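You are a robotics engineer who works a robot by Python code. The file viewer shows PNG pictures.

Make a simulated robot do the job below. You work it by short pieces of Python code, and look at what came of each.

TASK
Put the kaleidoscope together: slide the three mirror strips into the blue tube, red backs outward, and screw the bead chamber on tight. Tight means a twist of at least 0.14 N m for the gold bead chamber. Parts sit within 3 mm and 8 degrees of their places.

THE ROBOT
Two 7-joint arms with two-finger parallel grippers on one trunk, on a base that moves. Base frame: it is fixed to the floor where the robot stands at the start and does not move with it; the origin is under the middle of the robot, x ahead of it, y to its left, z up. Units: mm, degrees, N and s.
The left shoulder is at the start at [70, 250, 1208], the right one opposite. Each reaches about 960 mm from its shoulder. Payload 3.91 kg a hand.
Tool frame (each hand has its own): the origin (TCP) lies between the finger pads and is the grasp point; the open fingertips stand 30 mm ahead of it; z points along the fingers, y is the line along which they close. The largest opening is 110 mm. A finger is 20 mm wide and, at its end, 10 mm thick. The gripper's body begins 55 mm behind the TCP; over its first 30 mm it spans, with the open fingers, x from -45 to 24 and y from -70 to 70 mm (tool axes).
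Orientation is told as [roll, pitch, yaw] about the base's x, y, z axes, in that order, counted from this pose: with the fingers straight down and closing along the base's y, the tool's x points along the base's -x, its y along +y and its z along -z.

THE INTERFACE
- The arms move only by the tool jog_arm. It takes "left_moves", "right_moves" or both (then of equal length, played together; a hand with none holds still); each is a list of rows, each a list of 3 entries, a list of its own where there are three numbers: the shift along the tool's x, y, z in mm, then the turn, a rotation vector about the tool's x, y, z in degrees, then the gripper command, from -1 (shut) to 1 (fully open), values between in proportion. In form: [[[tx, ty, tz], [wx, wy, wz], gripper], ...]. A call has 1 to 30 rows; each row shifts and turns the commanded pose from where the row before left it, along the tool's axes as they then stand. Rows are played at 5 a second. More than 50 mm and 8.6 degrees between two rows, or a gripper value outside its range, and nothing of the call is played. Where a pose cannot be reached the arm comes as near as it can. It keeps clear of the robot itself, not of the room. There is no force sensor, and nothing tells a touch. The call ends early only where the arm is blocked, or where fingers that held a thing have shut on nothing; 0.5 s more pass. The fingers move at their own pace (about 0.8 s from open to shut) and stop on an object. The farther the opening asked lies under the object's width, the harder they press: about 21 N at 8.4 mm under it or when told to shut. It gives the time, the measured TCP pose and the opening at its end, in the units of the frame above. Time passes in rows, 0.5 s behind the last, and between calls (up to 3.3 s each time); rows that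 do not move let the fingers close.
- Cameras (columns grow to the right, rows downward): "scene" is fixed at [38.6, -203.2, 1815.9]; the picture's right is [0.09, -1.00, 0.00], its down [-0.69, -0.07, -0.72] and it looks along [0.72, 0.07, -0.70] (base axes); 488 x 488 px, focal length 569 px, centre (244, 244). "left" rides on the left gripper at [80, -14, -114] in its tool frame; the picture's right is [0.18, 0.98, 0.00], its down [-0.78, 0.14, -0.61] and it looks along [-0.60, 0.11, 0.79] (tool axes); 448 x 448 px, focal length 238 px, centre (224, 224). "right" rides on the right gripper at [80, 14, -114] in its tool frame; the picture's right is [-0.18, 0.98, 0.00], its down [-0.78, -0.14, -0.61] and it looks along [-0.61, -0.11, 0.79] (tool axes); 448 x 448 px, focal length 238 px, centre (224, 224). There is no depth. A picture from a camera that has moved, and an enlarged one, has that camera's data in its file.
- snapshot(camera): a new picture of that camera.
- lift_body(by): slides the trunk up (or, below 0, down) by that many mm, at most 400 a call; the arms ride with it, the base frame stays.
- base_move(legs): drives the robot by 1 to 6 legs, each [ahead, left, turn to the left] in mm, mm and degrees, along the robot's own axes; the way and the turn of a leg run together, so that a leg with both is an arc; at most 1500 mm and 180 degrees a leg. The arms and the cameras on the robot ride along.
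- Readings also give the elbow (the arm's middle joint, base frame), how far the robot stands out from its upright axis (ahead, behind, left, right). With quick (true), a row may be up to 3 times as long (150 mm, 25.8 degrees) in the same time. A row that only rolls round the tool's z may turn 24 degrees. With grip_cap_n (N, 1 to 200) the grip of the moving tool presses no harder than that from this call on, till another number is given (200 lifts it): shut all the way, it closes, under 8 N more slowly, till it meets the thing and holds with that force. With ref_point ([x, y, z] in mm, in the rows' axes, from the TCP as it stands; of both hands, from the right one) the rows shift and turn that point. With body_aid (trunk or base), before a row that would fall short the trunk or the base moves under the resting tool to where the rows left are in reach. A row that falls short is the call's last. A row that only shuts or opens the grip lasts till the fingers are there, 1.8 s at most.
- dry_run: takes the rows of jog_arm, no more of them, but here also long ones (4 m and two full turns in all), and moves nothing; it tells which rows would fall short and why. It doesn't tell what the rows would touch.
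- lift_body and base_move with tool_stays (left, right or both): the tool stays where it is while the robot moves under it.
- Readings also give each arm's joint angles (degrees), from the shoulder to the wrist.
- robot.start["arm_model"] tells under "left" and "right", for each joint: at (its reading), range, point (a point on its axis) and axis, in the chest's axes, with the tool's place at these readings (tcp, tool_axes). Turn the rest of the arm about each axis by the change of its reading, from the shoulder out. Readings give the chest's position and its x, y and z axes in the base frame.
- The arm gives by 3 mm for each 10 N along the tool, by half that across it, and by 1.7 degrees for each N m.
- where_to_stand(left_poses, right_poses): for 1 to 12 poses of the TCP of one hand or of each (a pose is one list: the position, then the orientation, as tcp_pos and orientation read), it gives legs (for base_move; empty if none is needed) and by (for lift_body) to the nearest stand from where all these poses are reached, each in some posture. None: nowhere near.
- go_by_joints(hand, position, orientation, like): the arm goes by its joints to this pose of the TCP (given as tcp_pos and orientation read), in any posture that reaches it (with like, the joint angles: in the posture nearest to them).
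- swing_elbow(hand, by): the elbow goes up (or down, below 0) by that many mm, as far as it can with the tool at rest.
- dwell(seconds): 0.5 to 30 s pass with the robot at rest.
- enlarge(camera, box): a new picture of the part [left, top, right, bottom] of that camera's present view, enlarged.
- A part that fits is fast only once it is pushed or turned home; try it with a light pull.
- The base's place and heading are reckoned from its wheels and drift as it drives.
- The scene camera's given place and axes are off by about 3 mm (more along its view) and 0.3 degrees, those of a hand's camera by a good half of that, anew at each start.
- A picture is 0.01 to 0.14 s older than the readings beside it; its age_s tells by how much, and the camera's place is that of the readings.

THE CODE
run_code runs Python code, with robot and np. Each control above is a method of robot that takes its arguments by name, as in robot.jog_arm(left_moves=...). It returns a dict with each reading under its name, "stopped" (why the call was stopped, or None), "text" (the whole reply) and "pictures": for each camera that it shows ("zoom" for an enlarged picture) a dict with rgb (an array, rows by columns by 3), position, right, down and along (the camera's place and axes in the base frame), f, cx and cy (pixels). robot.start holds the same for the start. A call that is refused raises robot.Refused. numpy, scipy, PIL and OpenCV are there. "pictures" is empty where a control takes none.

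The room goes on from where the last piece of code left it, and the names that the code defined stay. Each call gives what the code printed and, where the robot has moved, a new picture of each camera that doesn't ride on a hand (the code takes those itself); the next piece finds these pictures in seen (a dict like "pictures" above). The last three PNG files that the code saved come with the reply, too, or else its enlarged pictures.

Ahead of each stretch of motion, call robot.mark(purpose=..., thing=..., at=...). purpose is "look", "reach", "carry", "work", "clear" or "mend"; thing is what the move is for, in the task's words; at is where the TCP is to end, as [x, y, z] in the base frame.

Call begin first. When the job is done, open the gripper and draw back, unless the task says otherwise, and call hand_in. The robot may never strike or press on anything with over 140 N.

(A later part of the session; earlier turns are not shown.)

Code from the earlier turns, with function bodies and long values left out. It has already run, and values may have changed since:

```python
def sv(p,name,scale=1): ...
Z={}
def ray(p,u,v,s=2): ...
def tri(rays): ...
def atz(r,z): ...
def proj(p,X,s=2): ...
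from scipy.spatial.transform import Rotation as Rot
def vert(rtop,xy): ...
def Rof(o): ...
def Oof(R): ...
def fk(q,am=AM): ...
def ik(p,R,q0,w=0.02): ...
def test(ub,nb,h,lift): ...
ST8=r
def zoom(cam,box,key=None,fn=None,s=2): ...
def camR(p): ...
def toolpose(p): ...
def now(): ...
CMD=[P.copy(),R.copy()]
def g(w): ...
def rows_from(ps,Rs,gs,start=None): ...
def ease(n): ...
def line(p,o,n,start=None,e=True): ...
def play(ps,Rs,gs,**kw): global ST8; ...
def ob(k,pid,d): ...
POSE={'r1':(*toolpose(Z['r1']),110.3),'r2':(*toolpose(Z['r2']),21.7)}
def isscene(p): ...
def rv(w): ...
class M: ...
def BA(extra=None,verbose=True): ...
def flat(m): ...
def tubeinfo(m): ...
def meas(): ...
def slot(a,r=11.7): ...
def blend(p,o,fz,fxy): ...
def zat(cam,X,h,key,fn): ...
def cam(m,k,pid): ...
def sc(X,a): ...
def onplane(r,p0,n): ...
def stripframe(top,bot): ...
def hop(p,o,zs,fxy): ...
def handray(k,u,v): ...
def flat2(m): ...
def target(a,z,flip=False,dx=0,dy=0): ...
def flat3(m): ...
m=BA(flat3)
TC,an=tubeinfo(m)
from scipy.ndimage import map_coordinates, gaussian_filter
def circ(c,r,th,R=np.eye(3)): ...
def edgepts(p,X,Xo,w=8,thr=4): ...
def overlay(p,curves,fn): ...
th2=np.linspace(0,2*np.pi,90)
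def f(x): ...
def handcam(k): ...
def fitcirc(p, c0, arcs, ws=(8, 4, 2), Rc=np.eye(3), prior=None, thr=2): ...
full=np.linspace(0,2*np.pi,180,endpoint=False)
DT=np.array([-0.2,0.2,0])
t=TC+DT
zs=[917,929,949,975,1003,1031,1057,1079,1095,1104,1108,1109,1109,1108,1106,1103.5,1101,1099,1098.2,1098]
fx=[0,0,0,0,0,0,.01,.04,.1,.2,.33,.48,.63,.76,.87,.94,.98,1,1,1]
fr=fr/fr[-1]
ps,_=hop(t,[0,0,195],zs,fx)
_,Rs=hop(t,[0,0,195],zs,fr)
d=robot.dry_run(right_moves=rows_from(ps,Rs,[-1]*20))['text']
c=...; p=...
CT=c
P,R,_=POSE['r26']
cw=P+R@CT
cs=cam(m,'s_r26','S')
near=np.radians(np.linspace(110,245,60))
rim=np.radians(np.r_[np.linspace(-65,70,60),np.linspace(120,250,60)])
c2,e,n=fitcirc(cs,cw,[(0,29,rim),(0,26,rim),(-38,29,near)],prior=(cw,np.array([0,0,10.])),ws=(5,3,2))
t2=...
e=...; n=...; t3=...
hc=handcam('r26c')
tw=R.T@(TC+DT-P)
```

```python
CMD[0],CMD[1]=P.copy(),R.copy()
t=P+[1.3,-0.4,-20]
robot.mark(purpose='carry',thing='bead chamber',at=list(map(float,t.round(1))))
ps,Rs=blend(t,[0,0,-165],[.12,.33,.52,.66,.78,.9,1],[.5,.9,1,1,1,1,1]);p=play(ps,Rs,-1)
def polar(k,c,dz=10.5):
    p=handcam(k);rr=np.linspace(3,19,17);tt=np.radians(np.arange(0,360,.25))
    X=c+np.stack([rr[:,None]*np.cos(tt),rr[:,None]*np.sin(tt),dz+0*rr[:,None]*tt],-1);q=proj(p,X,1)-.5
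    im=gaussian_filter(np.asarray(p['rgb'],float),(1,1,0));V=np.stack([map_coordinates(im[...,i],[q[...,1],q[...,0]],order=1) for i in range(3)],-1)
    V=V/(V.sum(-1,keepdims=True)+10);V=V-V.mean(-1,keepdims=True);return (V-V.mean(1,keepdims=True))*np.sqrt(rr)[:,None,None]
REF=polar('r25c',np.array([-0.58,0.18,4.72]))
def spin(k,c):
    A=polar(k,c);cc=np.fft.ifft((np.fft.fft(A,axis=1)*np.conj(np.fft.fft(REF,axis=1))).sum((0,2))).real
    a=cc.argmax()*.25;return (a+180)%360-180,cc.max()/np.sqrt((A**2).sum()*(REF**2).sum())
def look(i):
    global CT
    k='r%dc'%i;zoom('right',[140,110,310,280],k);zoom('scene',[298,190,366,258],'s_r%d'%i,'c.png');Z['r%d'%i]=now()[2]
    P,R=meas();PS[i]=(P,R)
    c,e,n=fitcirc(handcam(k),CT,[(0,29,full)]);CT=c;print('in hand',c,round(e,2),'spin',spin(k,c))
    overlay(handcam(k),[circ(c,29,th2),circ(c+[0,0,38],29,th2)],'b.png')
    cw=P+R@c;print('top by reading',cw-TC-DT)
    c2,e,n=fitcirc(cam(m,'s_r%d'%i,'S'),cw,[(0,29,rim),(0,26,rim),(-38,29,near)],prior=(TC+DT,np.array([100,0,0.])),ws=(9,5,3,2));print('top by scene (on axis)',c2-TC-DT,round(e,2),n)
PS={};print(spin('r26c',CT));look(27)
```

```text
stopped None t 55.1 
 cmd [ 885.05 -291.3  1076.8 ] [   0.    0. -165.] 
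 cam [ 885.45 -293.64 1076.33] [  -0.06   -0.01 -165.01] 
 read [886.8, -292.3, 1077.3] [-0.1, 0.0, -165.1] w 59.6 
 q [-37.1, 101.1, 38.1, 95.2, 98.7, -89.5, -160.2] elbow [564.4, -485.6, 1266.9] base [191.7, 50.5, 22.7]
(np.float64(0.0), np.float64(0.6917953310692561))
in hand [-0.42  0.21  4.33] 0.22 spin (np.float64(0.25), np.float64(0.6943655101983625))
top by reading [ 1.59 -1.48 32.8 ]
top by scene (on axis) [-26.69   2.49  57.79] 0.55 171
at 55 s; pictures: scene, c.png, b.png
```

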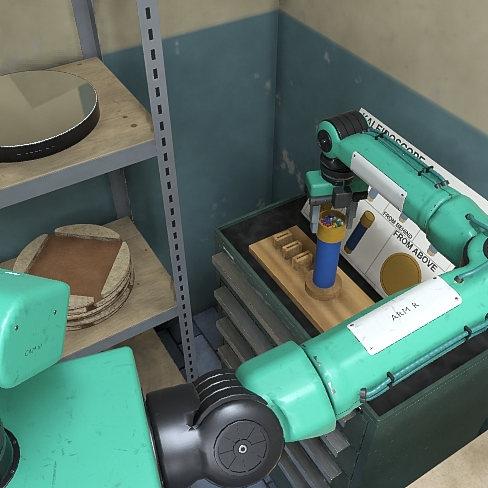

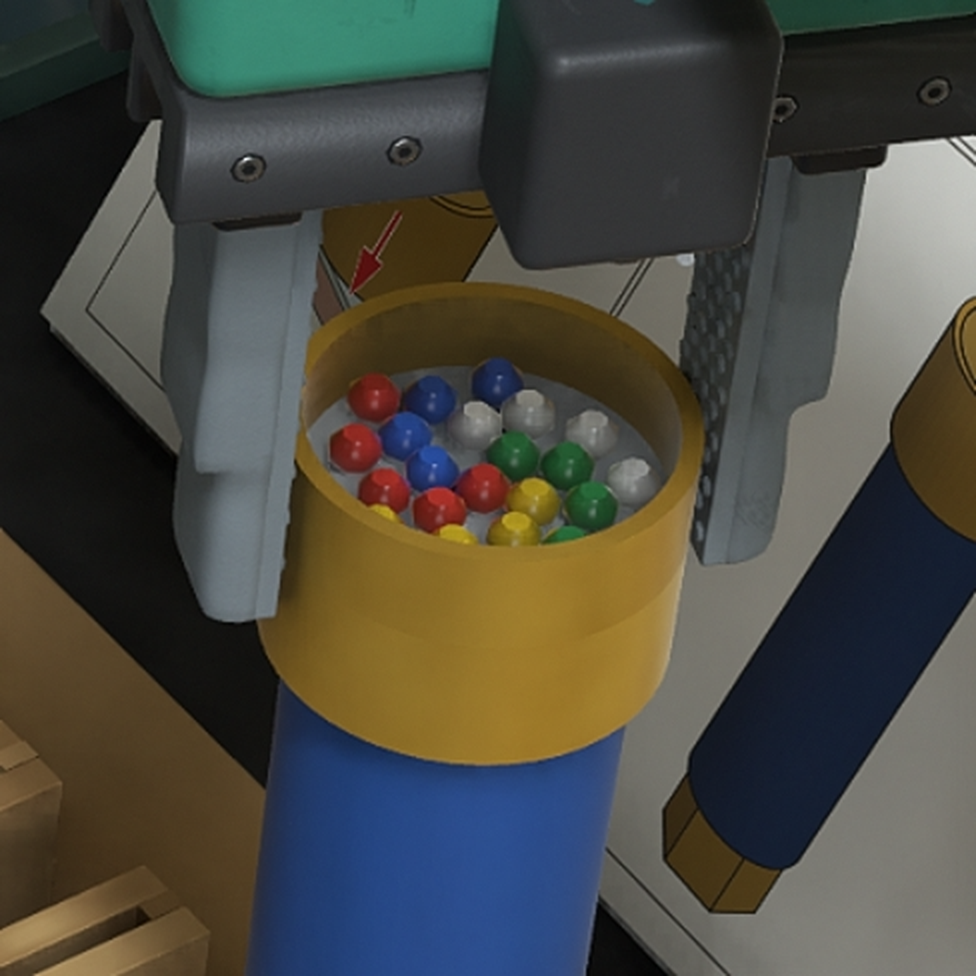

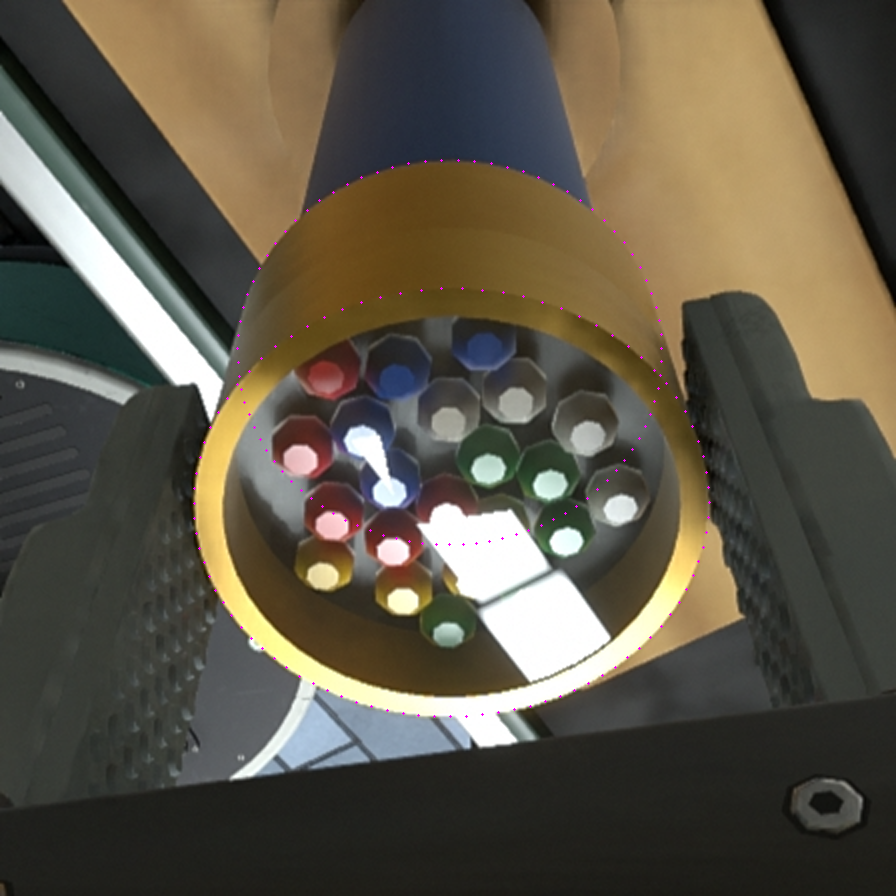

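```python
def scenefit(k,z0,arcs=None):
    best=None
    for dz in (-3,0,3):
        c0=TC+DT+[0,0,z0+dz]
        r=fitcirc(cam(m,k,'S'),c0,arcs or [(0,29,rim),(0,26,rim),(-38,29,near)],prior=(c0,np.array([100,0,0.])),ws=(6,4,3,2))
        if best is None or r[1]/r[2]<best[1]/best[2]: best=r
    return best[0]-TC-DT,round(best[1],2),best[2]
def look(i):
    global CT
    k='r%dc'%i;zoom('right',[140,110,310,280],k);zoom('scene',[298,190,366,258],'s_r%d'%i,'c.png');Z['r%d'%i]=now()[2]
    P,R=meas();PS[i]=(P,R)
    c,e,n=fitcirc(handcam(k),CT,[(0,29,full)],ws=(5,3,2));CT=c;print('in hand',c,round(e,2),'spin',np.array(spin(k,c)))
    overlay(handcam(k),[circ(c,29,th2),circ(c+[0,0,38],29,th2)],'b.png')
    cw=P+R@c;print('top by reading',cw-TC-DT,'by scene (on axis)',scenefit('s_r%d'%i,cw[2]-TC[2]))
print(scenefit('s_r27',32.8))
t=CMD[0]+[-0.6,0.8,-4.5]
robot.mark(purpose='work',thing='bead chamber',at=list(map(float,t.round(1))))
ps,Rs=line(t,CMD[1],3,e=False);p=play(ps,Rs,-1);look(28)
```

```text
(array([-0.  , -0.48, 32.49]), np.float64(0.24), 286)
stopped None t 56.0 
 cmd [ 884.45 -290.5  1072.3 ] [   0.    0. -165.] 
 cam [ 883.62 -289.85 1076.5 ] [   0.24    0.1  -165.08] 
 read [885.9, -290.3, 1077.1] [0.3, 0.1, -165.1] w 59.6 
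 q [-37.2, 101.2, 38.0, 95.5, 98.4, -89.3, -159.8] elbow [567.7, -485.5, 1272.0] base [191.7, 50.5, 22.7]
in hand [-0.46  0.12  4.28] 0.22 spin [0.   0.73]
top by reading [ 0.18  1.46 32.83] by scene (on axis) (array([-0.  ,  1.15, 31.66]), np.float64(0.44), 278)
at 56 s; pictures: scene, c.png, b.png
```

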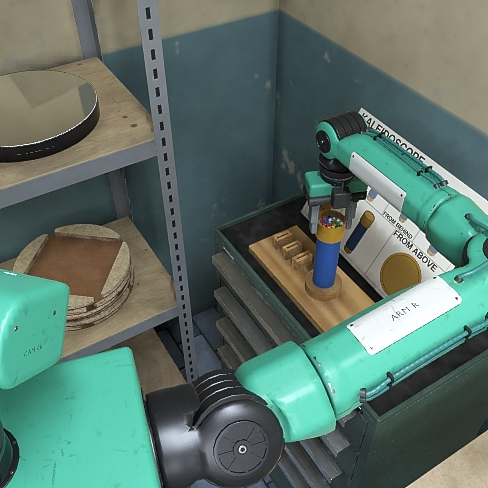

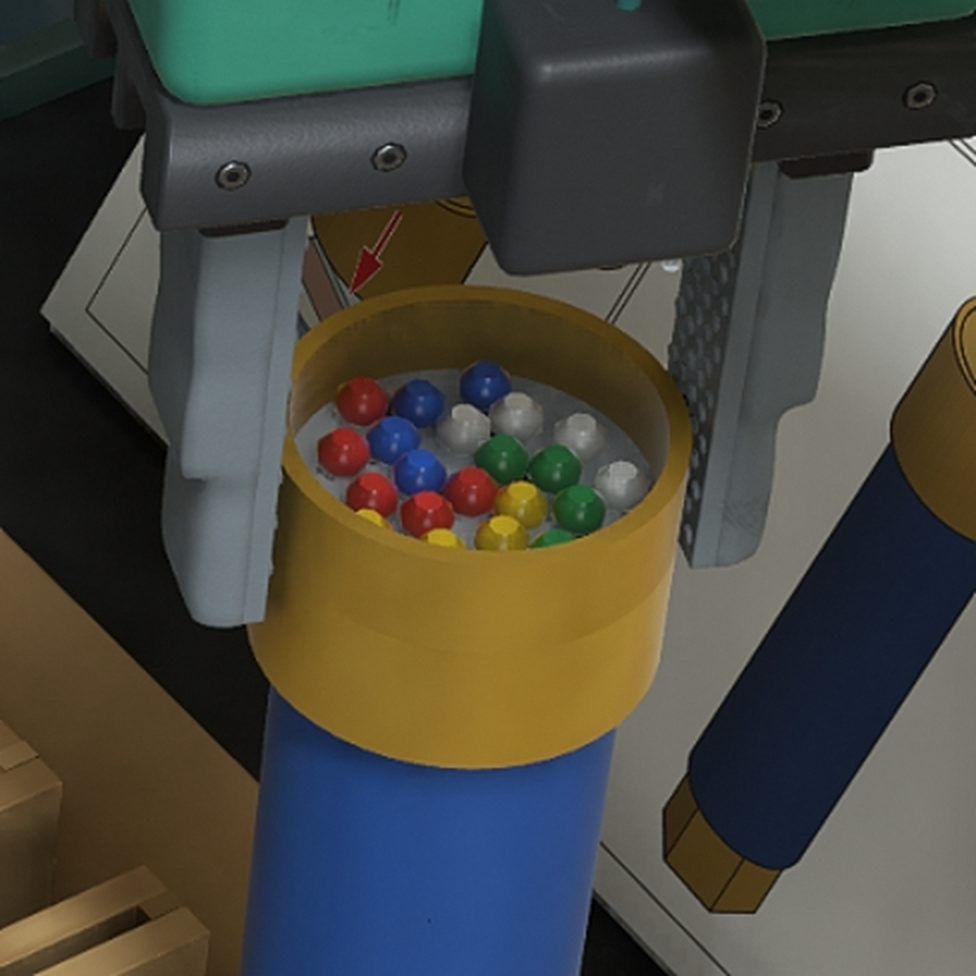

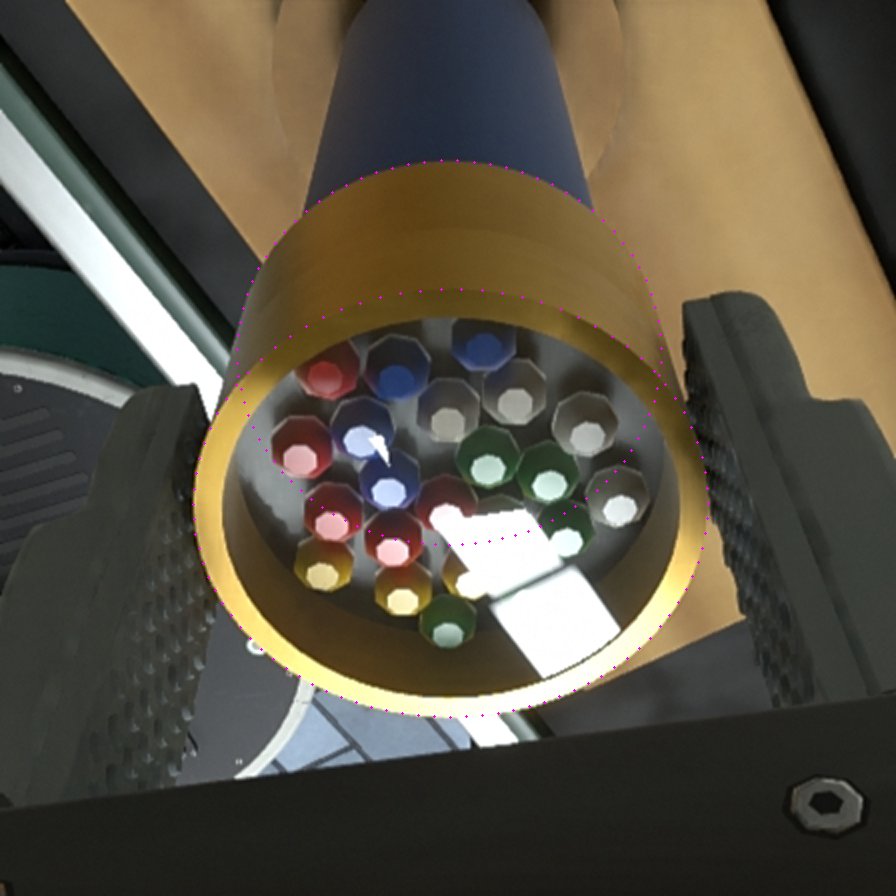

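```python
def roll(steps,grip=-1,shift=(0,0,0),**kw):
    P,R=CMD;a=np.cumsum(steps);f=a/a[-1]
    return play([P+np.array(shift)*x for x in f],[R@rv(np.array([0,0,x])) for x in a],grip,**kw)
def rows_from(ps,Rs,gs,start=None):
    P,R=start or CMD;rows=[]
    for p,Rn,gg in zip(ps,Rs,gs):
        rows.append([[round(float(v),4) for v in R.T@(p-P)],[round(float(v),4) for v in np.degrees(Rot.from_matrix(R.T@Rn).as_rotvec())],float(gg)]);P,R=p,Rn
    return rows
robot.mark(purpose='work',thing='bead chamber',at=[884.2,-291.8,1075.0])
p=roll([10,20,20,20,20,20,10]);look(29);sv(p,'a.png',2)
```

```text
stopped None t 57.8 
 cmd [ 884.45 -290.5  1072.3 ] [ 0.  0. 75.] 
 cam [ 884.37 -288.9  1075.79] [-0.39  0.08 75.19] 
 read [885.5, -289.1, 1076.4] [-0.3, 0.3, 75.2] w 59.6 
 q [-34.6, 101.7, 34.6, 95.7, 99.0, -88.3, -40.1] elbow [563.9, -482.9, 1275.3] base [191.7, 50.5, 22.7]
in hand [-1.29 -0.04  5.08] 0.27 spin [0.25 0.97]
top by reading [ 1.15  4.   31.32] by scene (on axis) (array([-0.  ,  1.53, 30.27]), np.float64(0.67), 135)
at 58 s; pictures: scene, c.png, b.png, a.png
```

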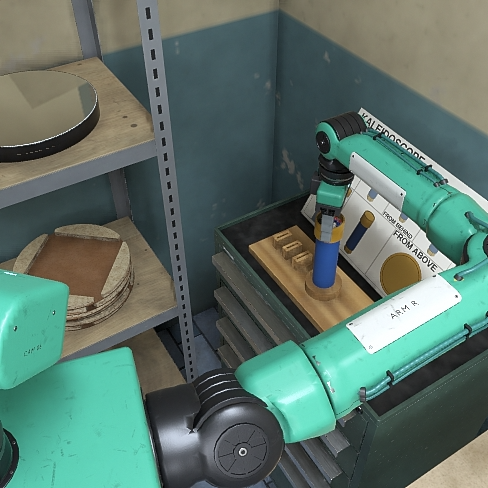

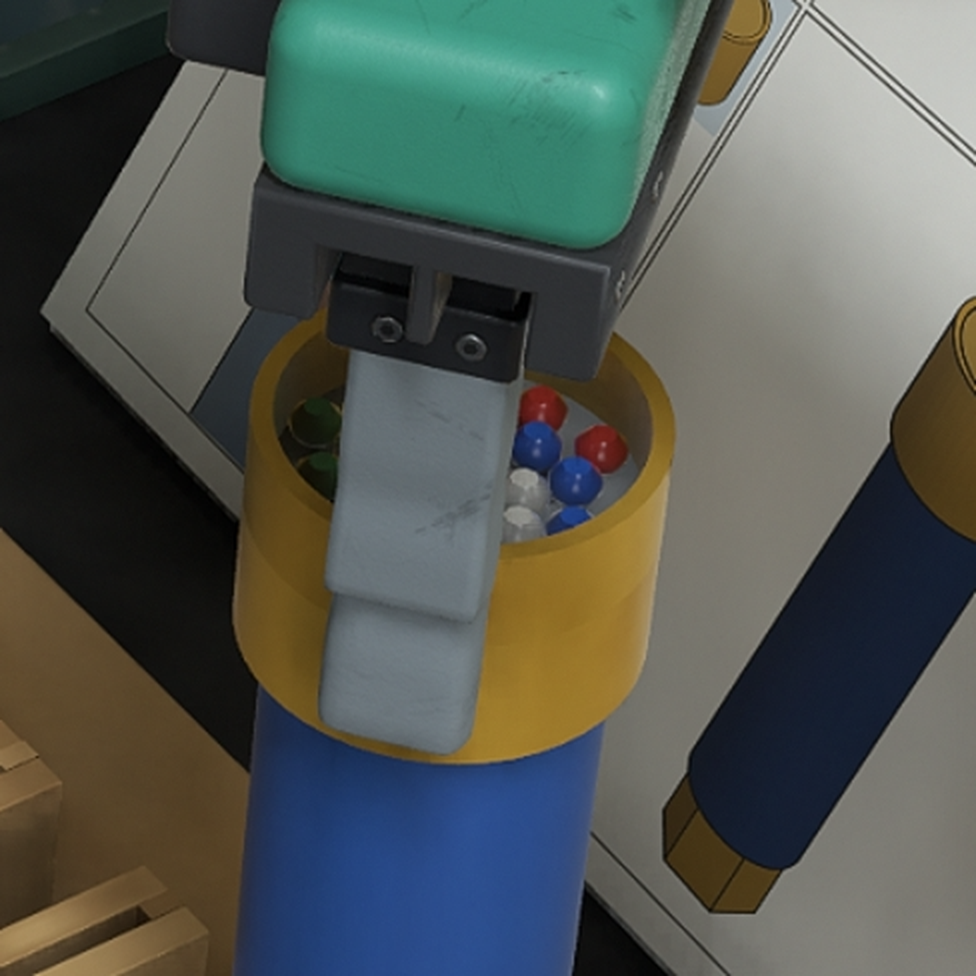

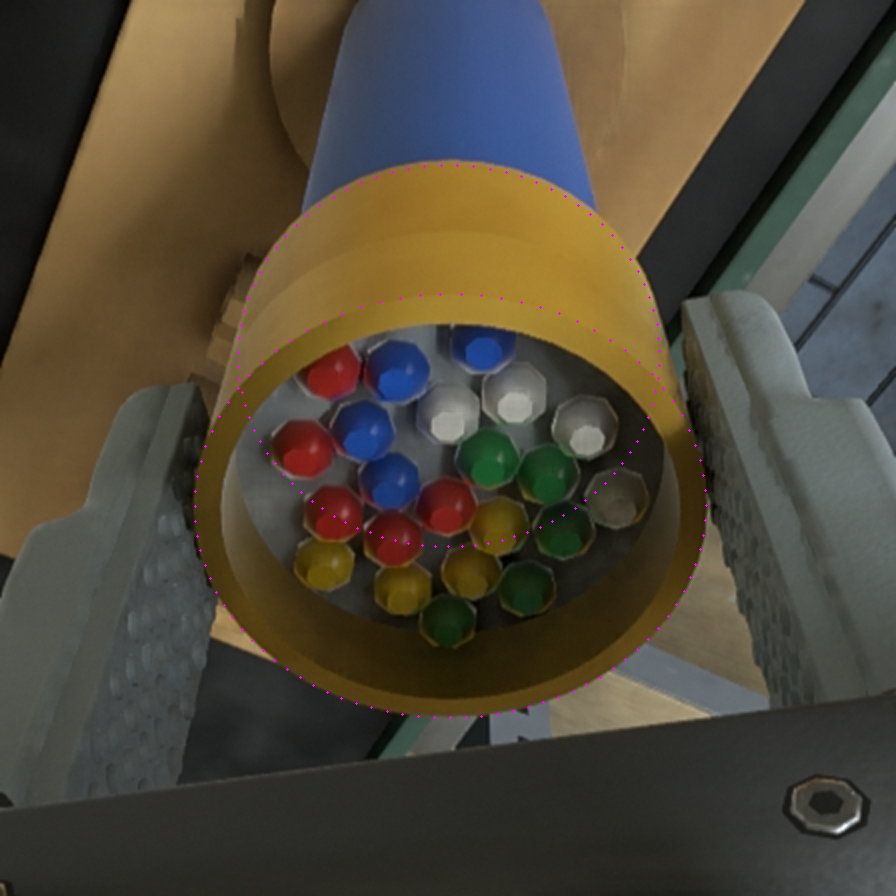

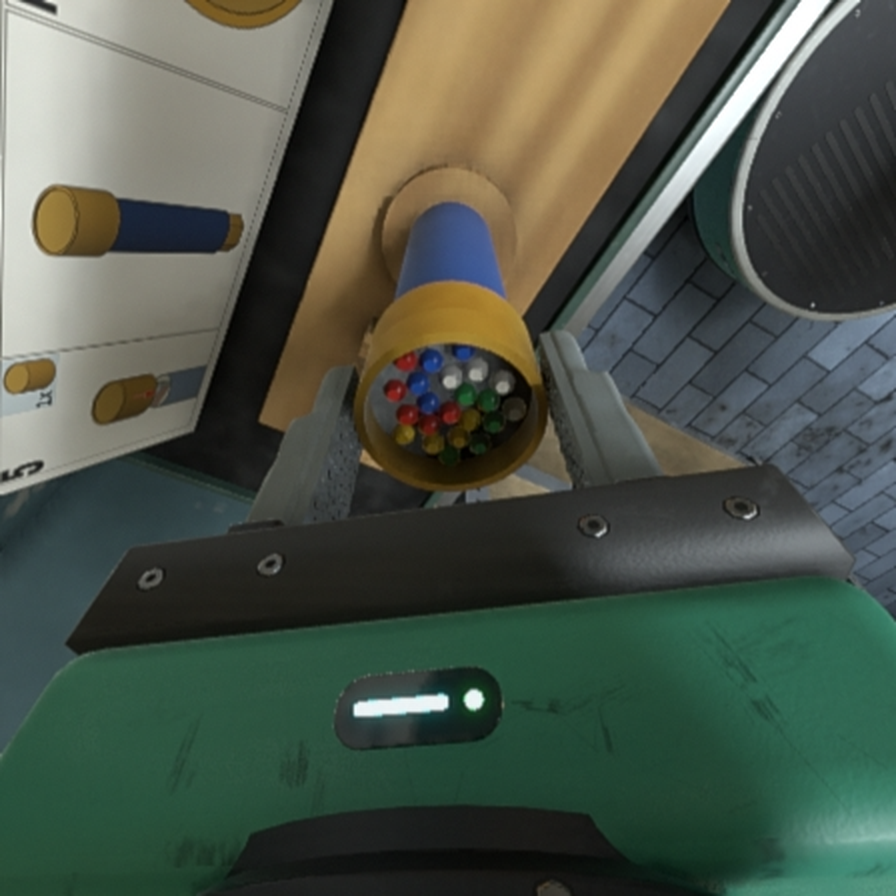

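```python
def roll2(steps,shift,nsh=2,grip=-1,**kw):
    P,R=CMD;a=np.cumsum(steps);f=np.minimum(1,np.arange(1,len(a)+1)/nsh)
    return play([P+np.array(shift)*x for x in f],[R@rv(np.array([0,0,x])) for x in a],grip,**kw)
robot.mark(purpose='work',thing='bead chamber',at=[884.2,-291.8,1074.5])
p=roll2([8,8.5,20,20,20,15,8.5],[-0.8,-2.6,0.3]);look(30);sv(p,'a.png',2)
```

```text
stopped None t 59.5 
 cmd [ 883.65 -293.1  1072.6 ] [  0.   0. -25.] 
 cam [ 885.01 -292.52 1074.52] [ -0.08   0.   -25.21] 
 read [884.1, -294.1, 1075.7] [0.1, 0.0, -25.3] w 59.6 
 q [-33.7, 101.5, 33.6, 95.3, 99.4, -88.2, 59.7] elbow [565.0, -485.3, 1272.1] base [191.7, 50.5, 22.7]
in hand [-1.02  0.    4.66] 0.25 spin [0.   0.95]
top by reading [ 1.3  -1.95 30.76] by scene (on axis) (array([ 0.  , -1.87, 32.05]), np.float64(0.24), 279)
at 59 s; pictures: scene, c.png, b.png, a.png
```

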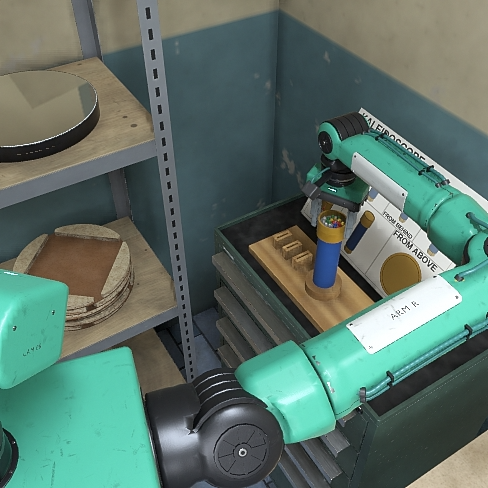

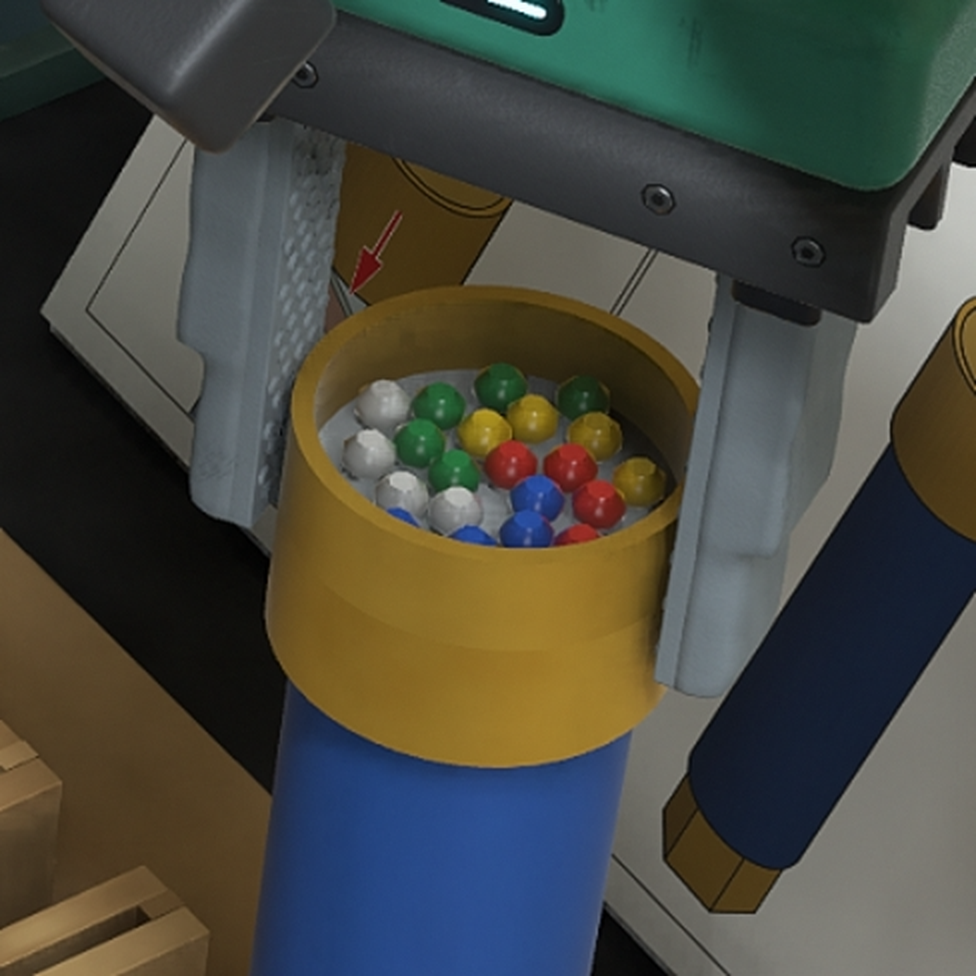

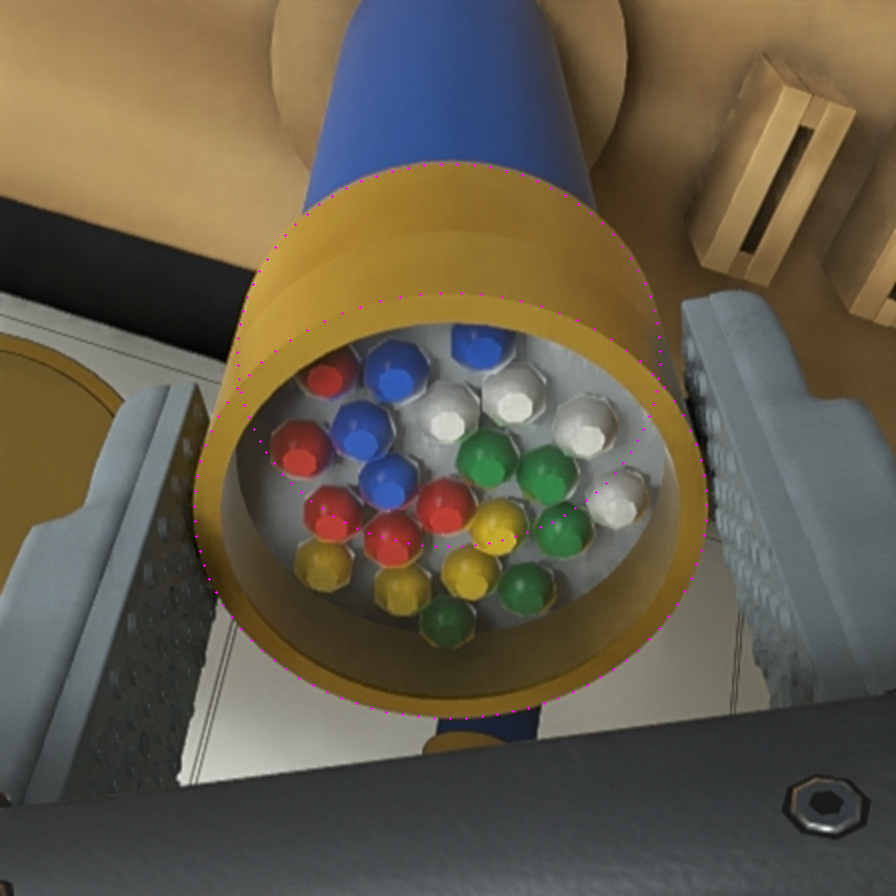

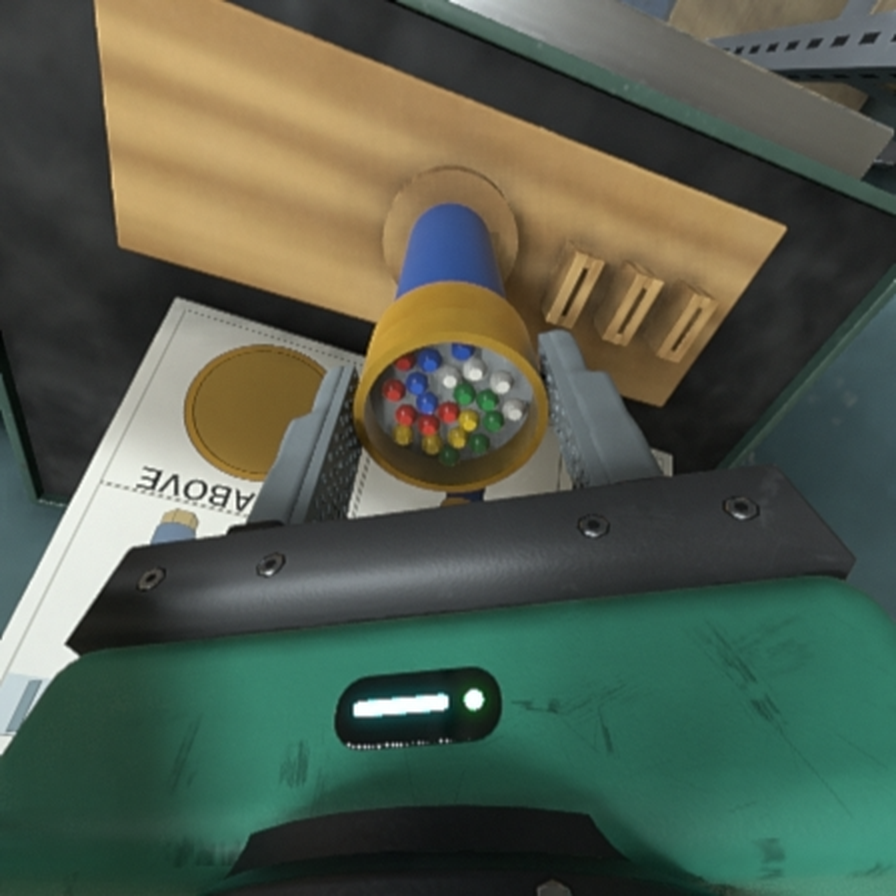

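```python
robot.mark(purpose='work',thing='bead chamber',at=[884.2,-291.8,1074.0])
p=roll2([8,20,20,20,20,12],[-0.3,0.8,-0.3],nsh=1);look(31);sv(p,'a.png',2)
```

```text
stopped None t 61.0 
 cmd [ 883.35 -292.3  1072.3 ] [   0.    0. -125.] 
 cam [ 883.18 -293.07 1074.21] [  -0.29    0.05 -125.17] 
 read [883.8, -294.2, 1073.9] [-0.2, 0.1, -125.0] w 59.6 
 q [-32.1, 101.8, 31.3, 95.5, 100.0, -87.5, 159.5] elbow [566.1, -485.9, 1280.0] base [191.7, 50.5, 22.7]
in hand [-1.15  0.03  4.55] 0.24 spin [-0.25  0.92]
top by reading [-1.34 -2.78 29.81] by scene (on axis) (array([-0.  , -0.34, 30.64]), np.float64(0.64), 135)
at 61 s; pictures: scene, c.png, b.png, a.png
```

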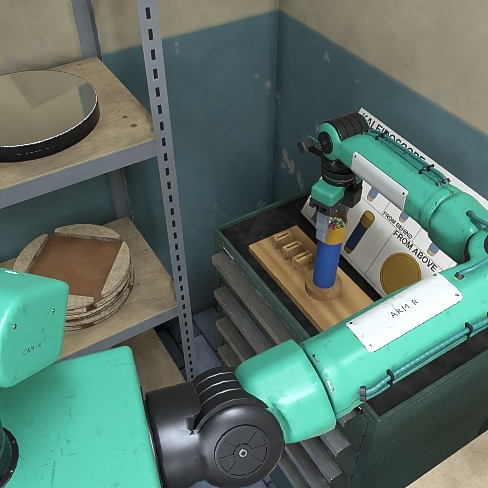

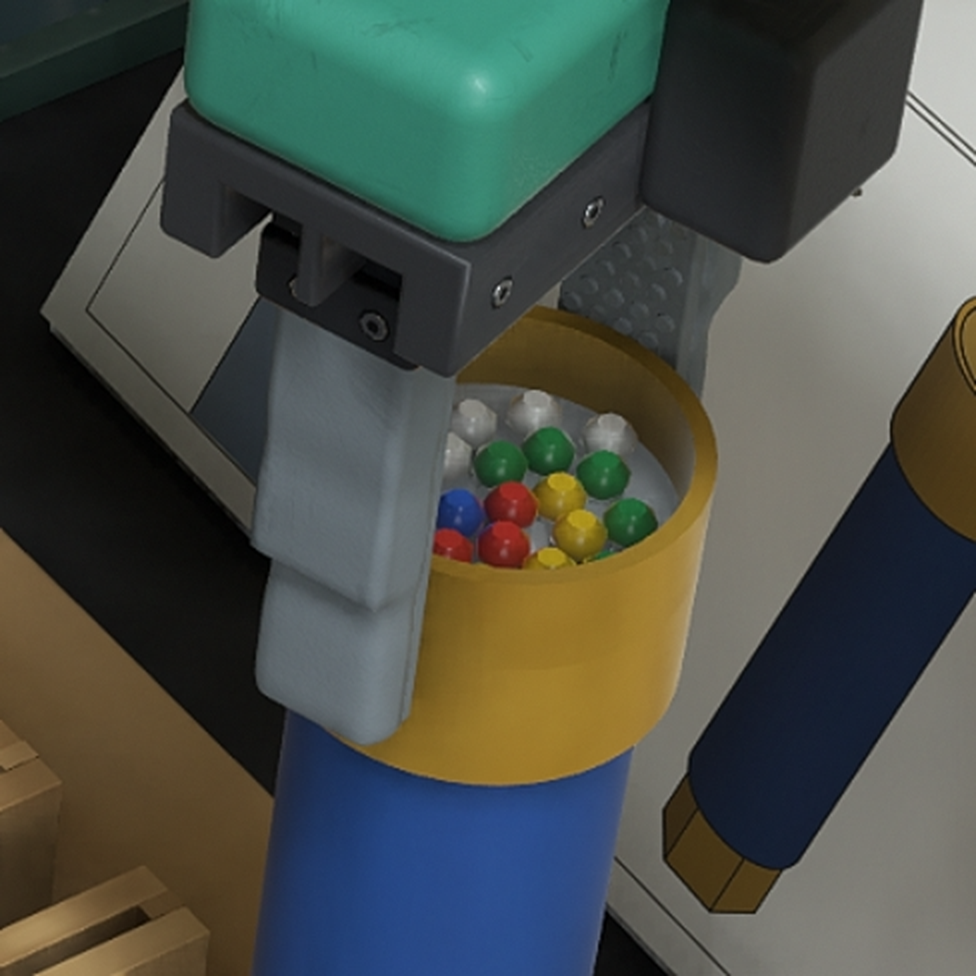

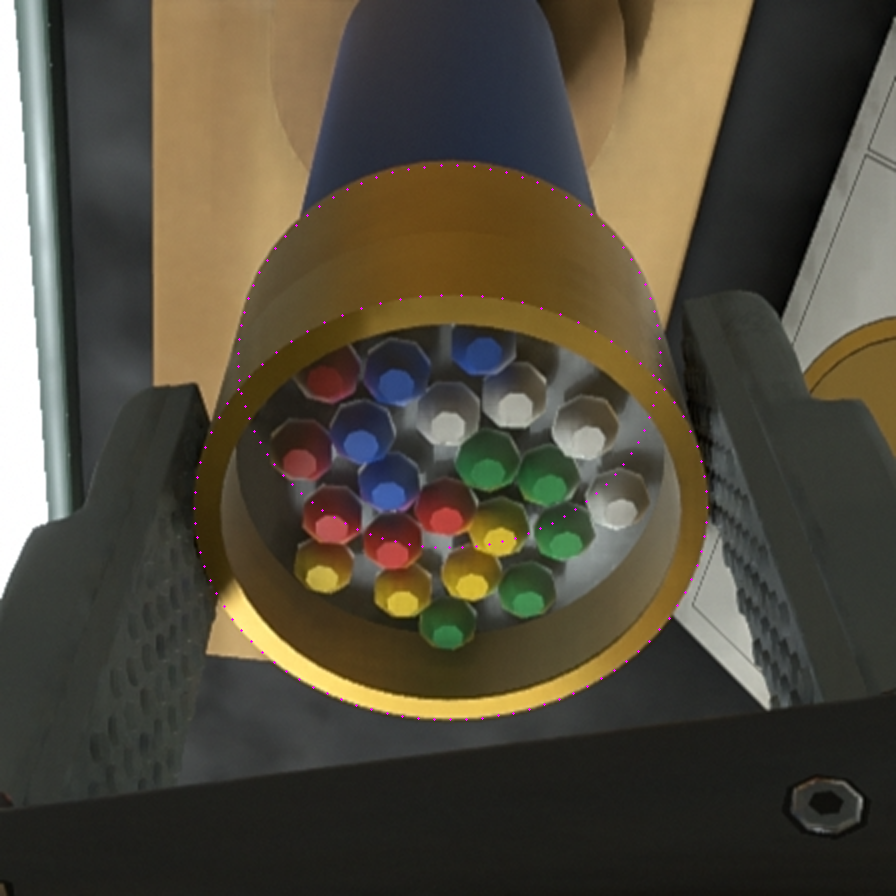

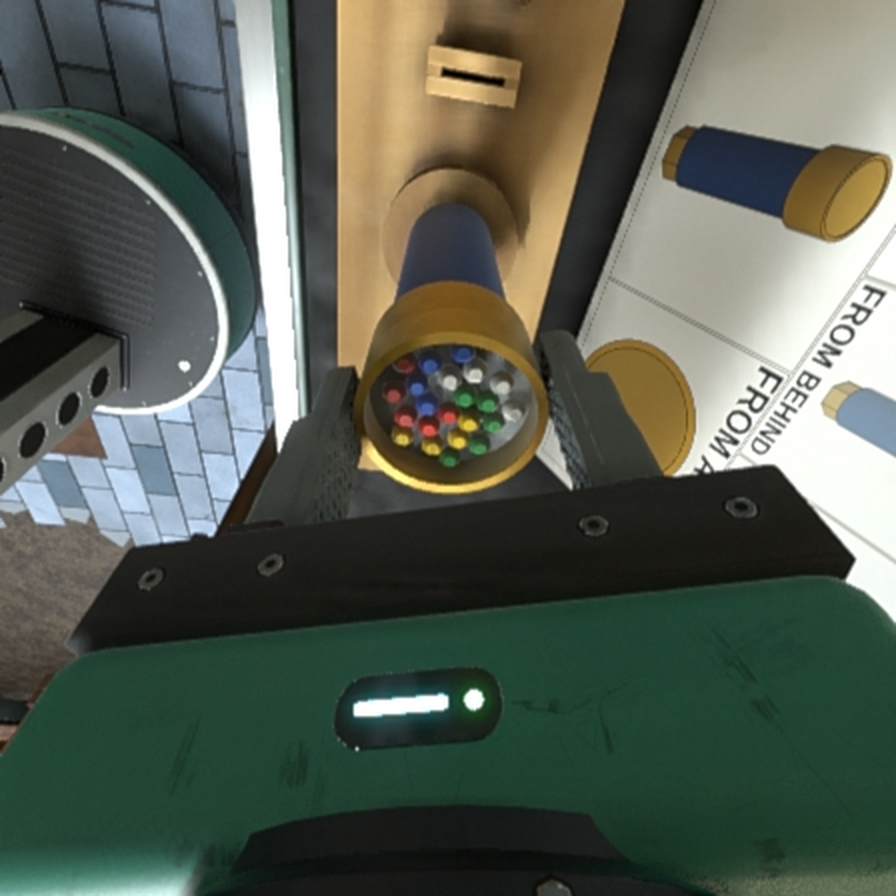

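```python
robot.mark(purpose='reach',thing='bead chamber',at=[884.2,-291.8,1072.3])
p=roll2([0,-8]+[-23.5]*12+[-20,-10],[0.3,0.4,0],nsh=2,grip=g(76));look(32);sv(p,'a.png',2)
```

```text
stopped None t 64.8 
 cmd [ 883.65 -291.9  1072.3 ] [   0.    0. -165.] 
 cam [ 882.54 -292.05 1071.6 ] [  -0.04   -0.28 -165.19] 
 read [884.0, -291.7, 1073.8] [-0.1, -0.2, -165.2] w 76.3 
 q [-37.9, 100.8, 38.5, 95.5, 98.5, -89.3, -159.9] elbow [566.4, -490.9, 1268.0] base [191.7, 50.5, 22.7]
in hand [0.72 0.61 2.52] 0.24 spin [-40.75   0.72]
top by reading [-0.07 -0.49 30.49] by scene (on axis) (array([-0.  , -0.11, 30.43]), np.float64(0.25), 284)
at 65 s; pictures: scene, c.png, b.png, a.png
```

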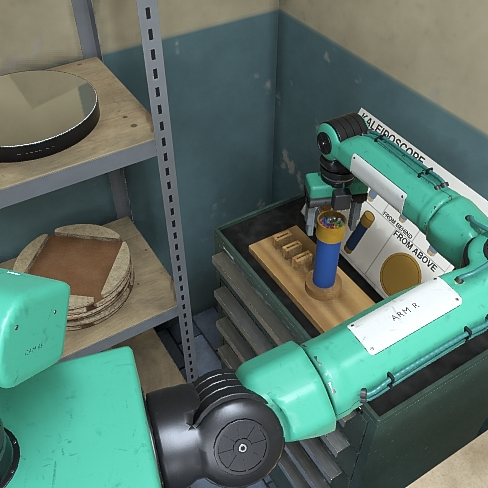

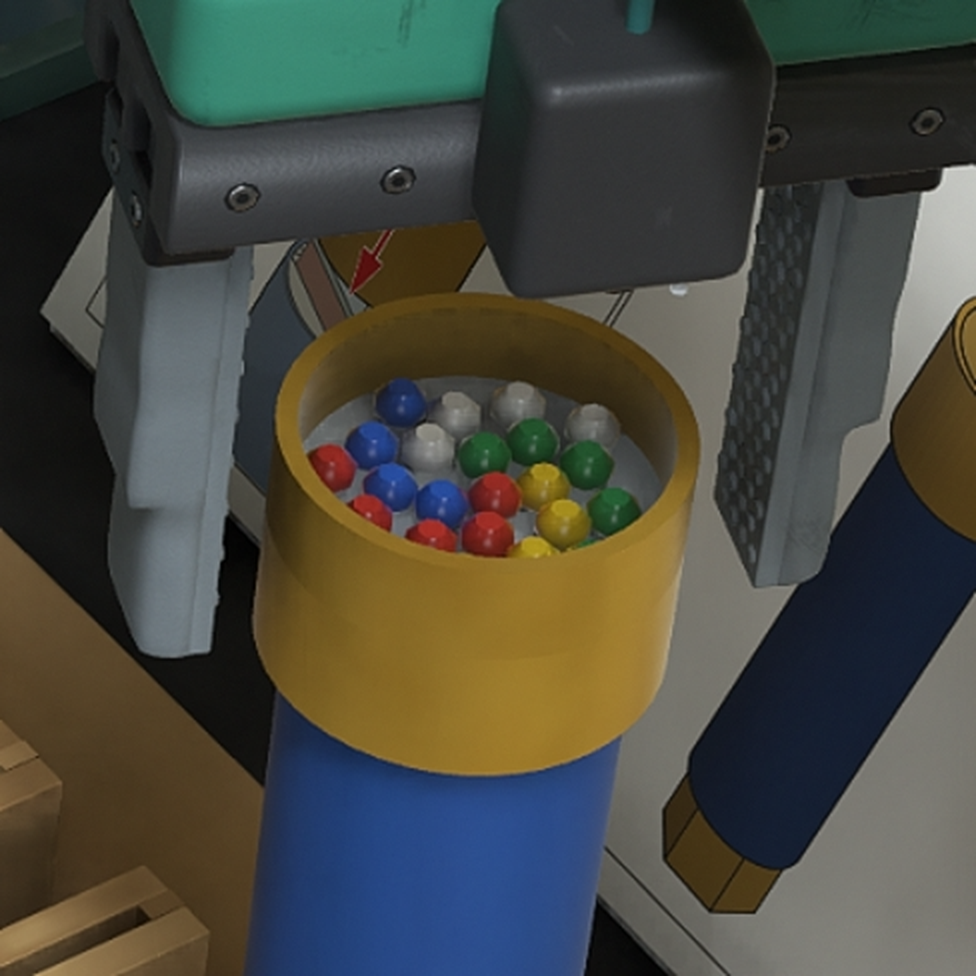

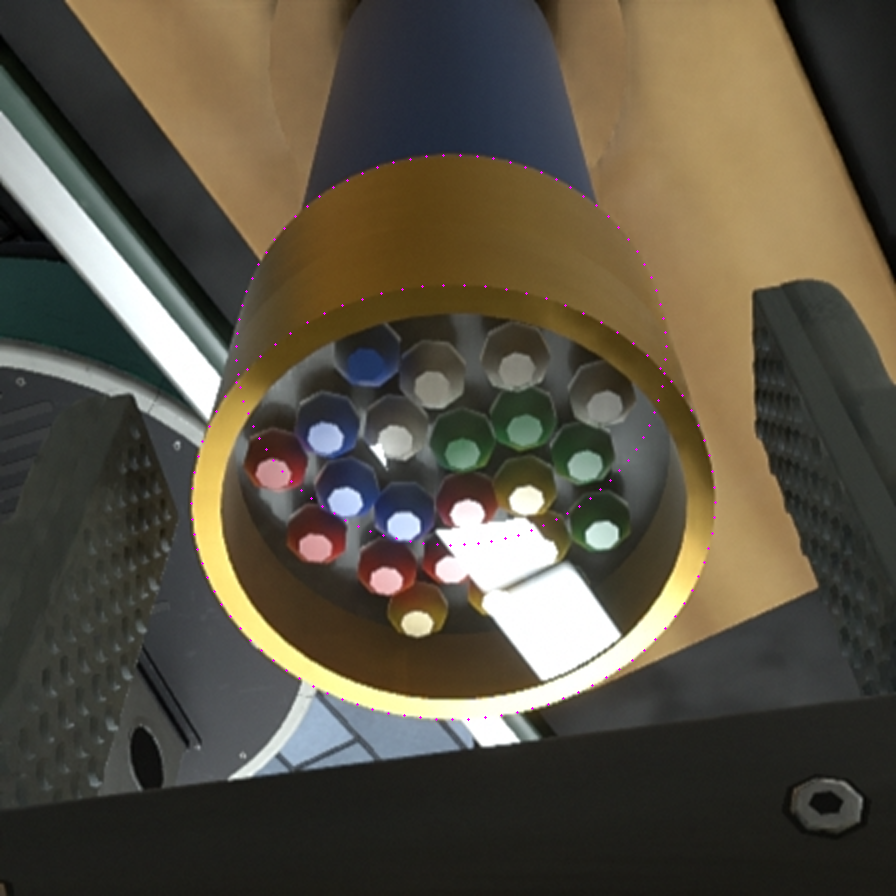

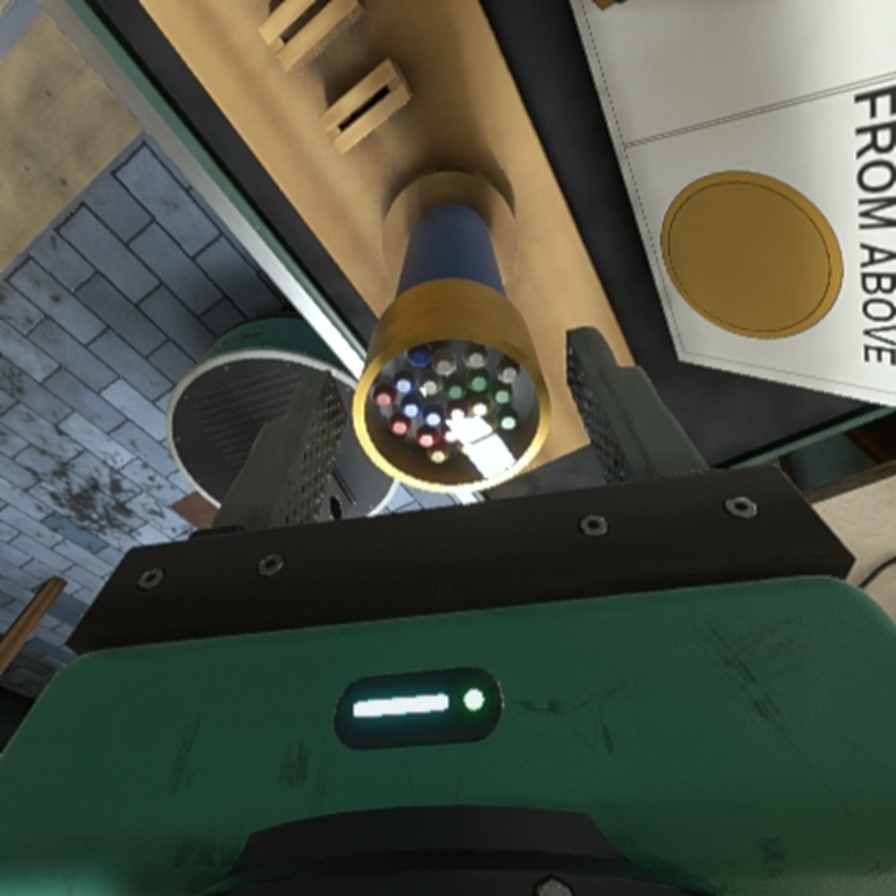

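```python
robot.mark(purpose='work',thing='bead chamber',at=[884.2,-291.8,1070])
t=CMD[0]+CMD[1]@[0.6,0.3,0]
p=play([t,t],[CMD[1]]*2,[g(70),-1],grip_cap_n=8);look(33);sp0=spin('r33c',CT)[0]
idx=34;turned=0
for k in range(3):
    p=roll2([8,20,22,22,22,12.6],[0,0,-1.5 if k==0 else -0.8],nsh=1);look(idx);turned+=106.6
    sl=spin('r%dc'%idx,CT)[0]-sp0;idx+=1
    print('turned',turned,'slip',sl)
    if abs(sl)>2 or ST8['stopped'] or abs(((Oof(PS[idx-1][1])[2]-Oof(CMD[1])[2])+180)%360-180)>0.6: break
sv(p,'a.png',2)
```

```text
stopped None t 66.6 
 cmd [ 884.31 -292.03 1072.3 ] [   0.    0. -165.] 
 cam [ 884.56 -292.61 1072.97] [   0.25   -0.24 -165.18] 
 read [885.0, -291.4, 1072.7] [0.3, -0.2, -165.3] w 59.2 
 q [-37.9, 101.1, 38.4, 95.4, 98.4, -89.2, -159.8] elbow [566.2, -485.4, 1268.9] base [191.7, 50.5, 22.7]
in hand [-0.3   0.19  2.36] 0.22 spin [-41.     0.71]
top by reading [ 0.35 -0.48 30.79] by scene (on axis) (array([-0.  ,  0.23, 30.32]), np.float64(0.24), 282)
stopped None t 68.7 
 cmd [ 884.31 -292.03 1070.8 ] [ 0.   0.  88.4] 
 cam [ 884.16 -290.59 1072.42] [ 0.23  0.23 88.33] 
 read [885.8, -291.8, 1073.2] [0.2, 0.2, 88.3] w 58.9 
 q [-37.5, 101.2, 37.6, 95.3, 98.6, -89.0, -53.5] elbow [565.1, -485.9, 1271.3] base [191.7, 50.5, 22.7]
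in hand [-0.37  0.15  2.62] 0.22 spin [-40.     0.94]
top by reading [ 0.65  0.96 30.5 ] by scene (on axis) (array([-0.  ,  1.25, 30.24]), np.float64(0.27), 215)
turned 106.6 slip 1.0
stopped None t 70.4 
 cmd [ 884.31 -292.03 1070.  ] [  0.    0.  -18.2] 
 cam [ 886.13 -292.38 1070.82] [ -0.26  -0.04 -18.35] 
 read [884.5, -291.6, 1072.2] [-0.2, 0.0, -18.4] w 58.9 
 q [-34.0, 101.9, 33.0, 95.5, 99.4, -87.5, 53.0] elbow [563.8, -486.4, 1276.2] base [191.7, 50.5, 22.7]
in hand [-0.33  0.05  2.41] 0.23 spin [-40.5    0.93]
top by reading [ 1.45 -0.27 29.41] by scene (on axis) (array([ 0.  , -0.29, 29.97]), np.float64(0.23), 291)
turned 213.2 slip 0.5
stopped None t 71.9 
 cmd [ 884.31 -292.03 1069.2 ] [   0.     0.  -124.8] 
 cam [ 885.35 -293.9  1070.59] [  -0.1     0.02 -124.99] 
 read [884.3, -292.1, 1071.1] [-0.1, 0.1, -125.1] w 58.9 
 q [-32.1, 102.2, 30.5, 95.5, 100.1, -86.6, 159.4] elbow [566.1, -485.4, 1279.5] base [191.7, 50.5, 22.7]
in hand [-0.29  0.12  2.09] 0.02 spin [-41.     0.88]
top by reading [ 0.57 -1.52 29.07] by scene (on axis) (array([-0.  , -1.61, 28.1 ]), np.float64(0.26), 201)
turned 319.79999999999995 slip 0.0
at 72 s; pictures: scene, c.png, b.png, a.png
```

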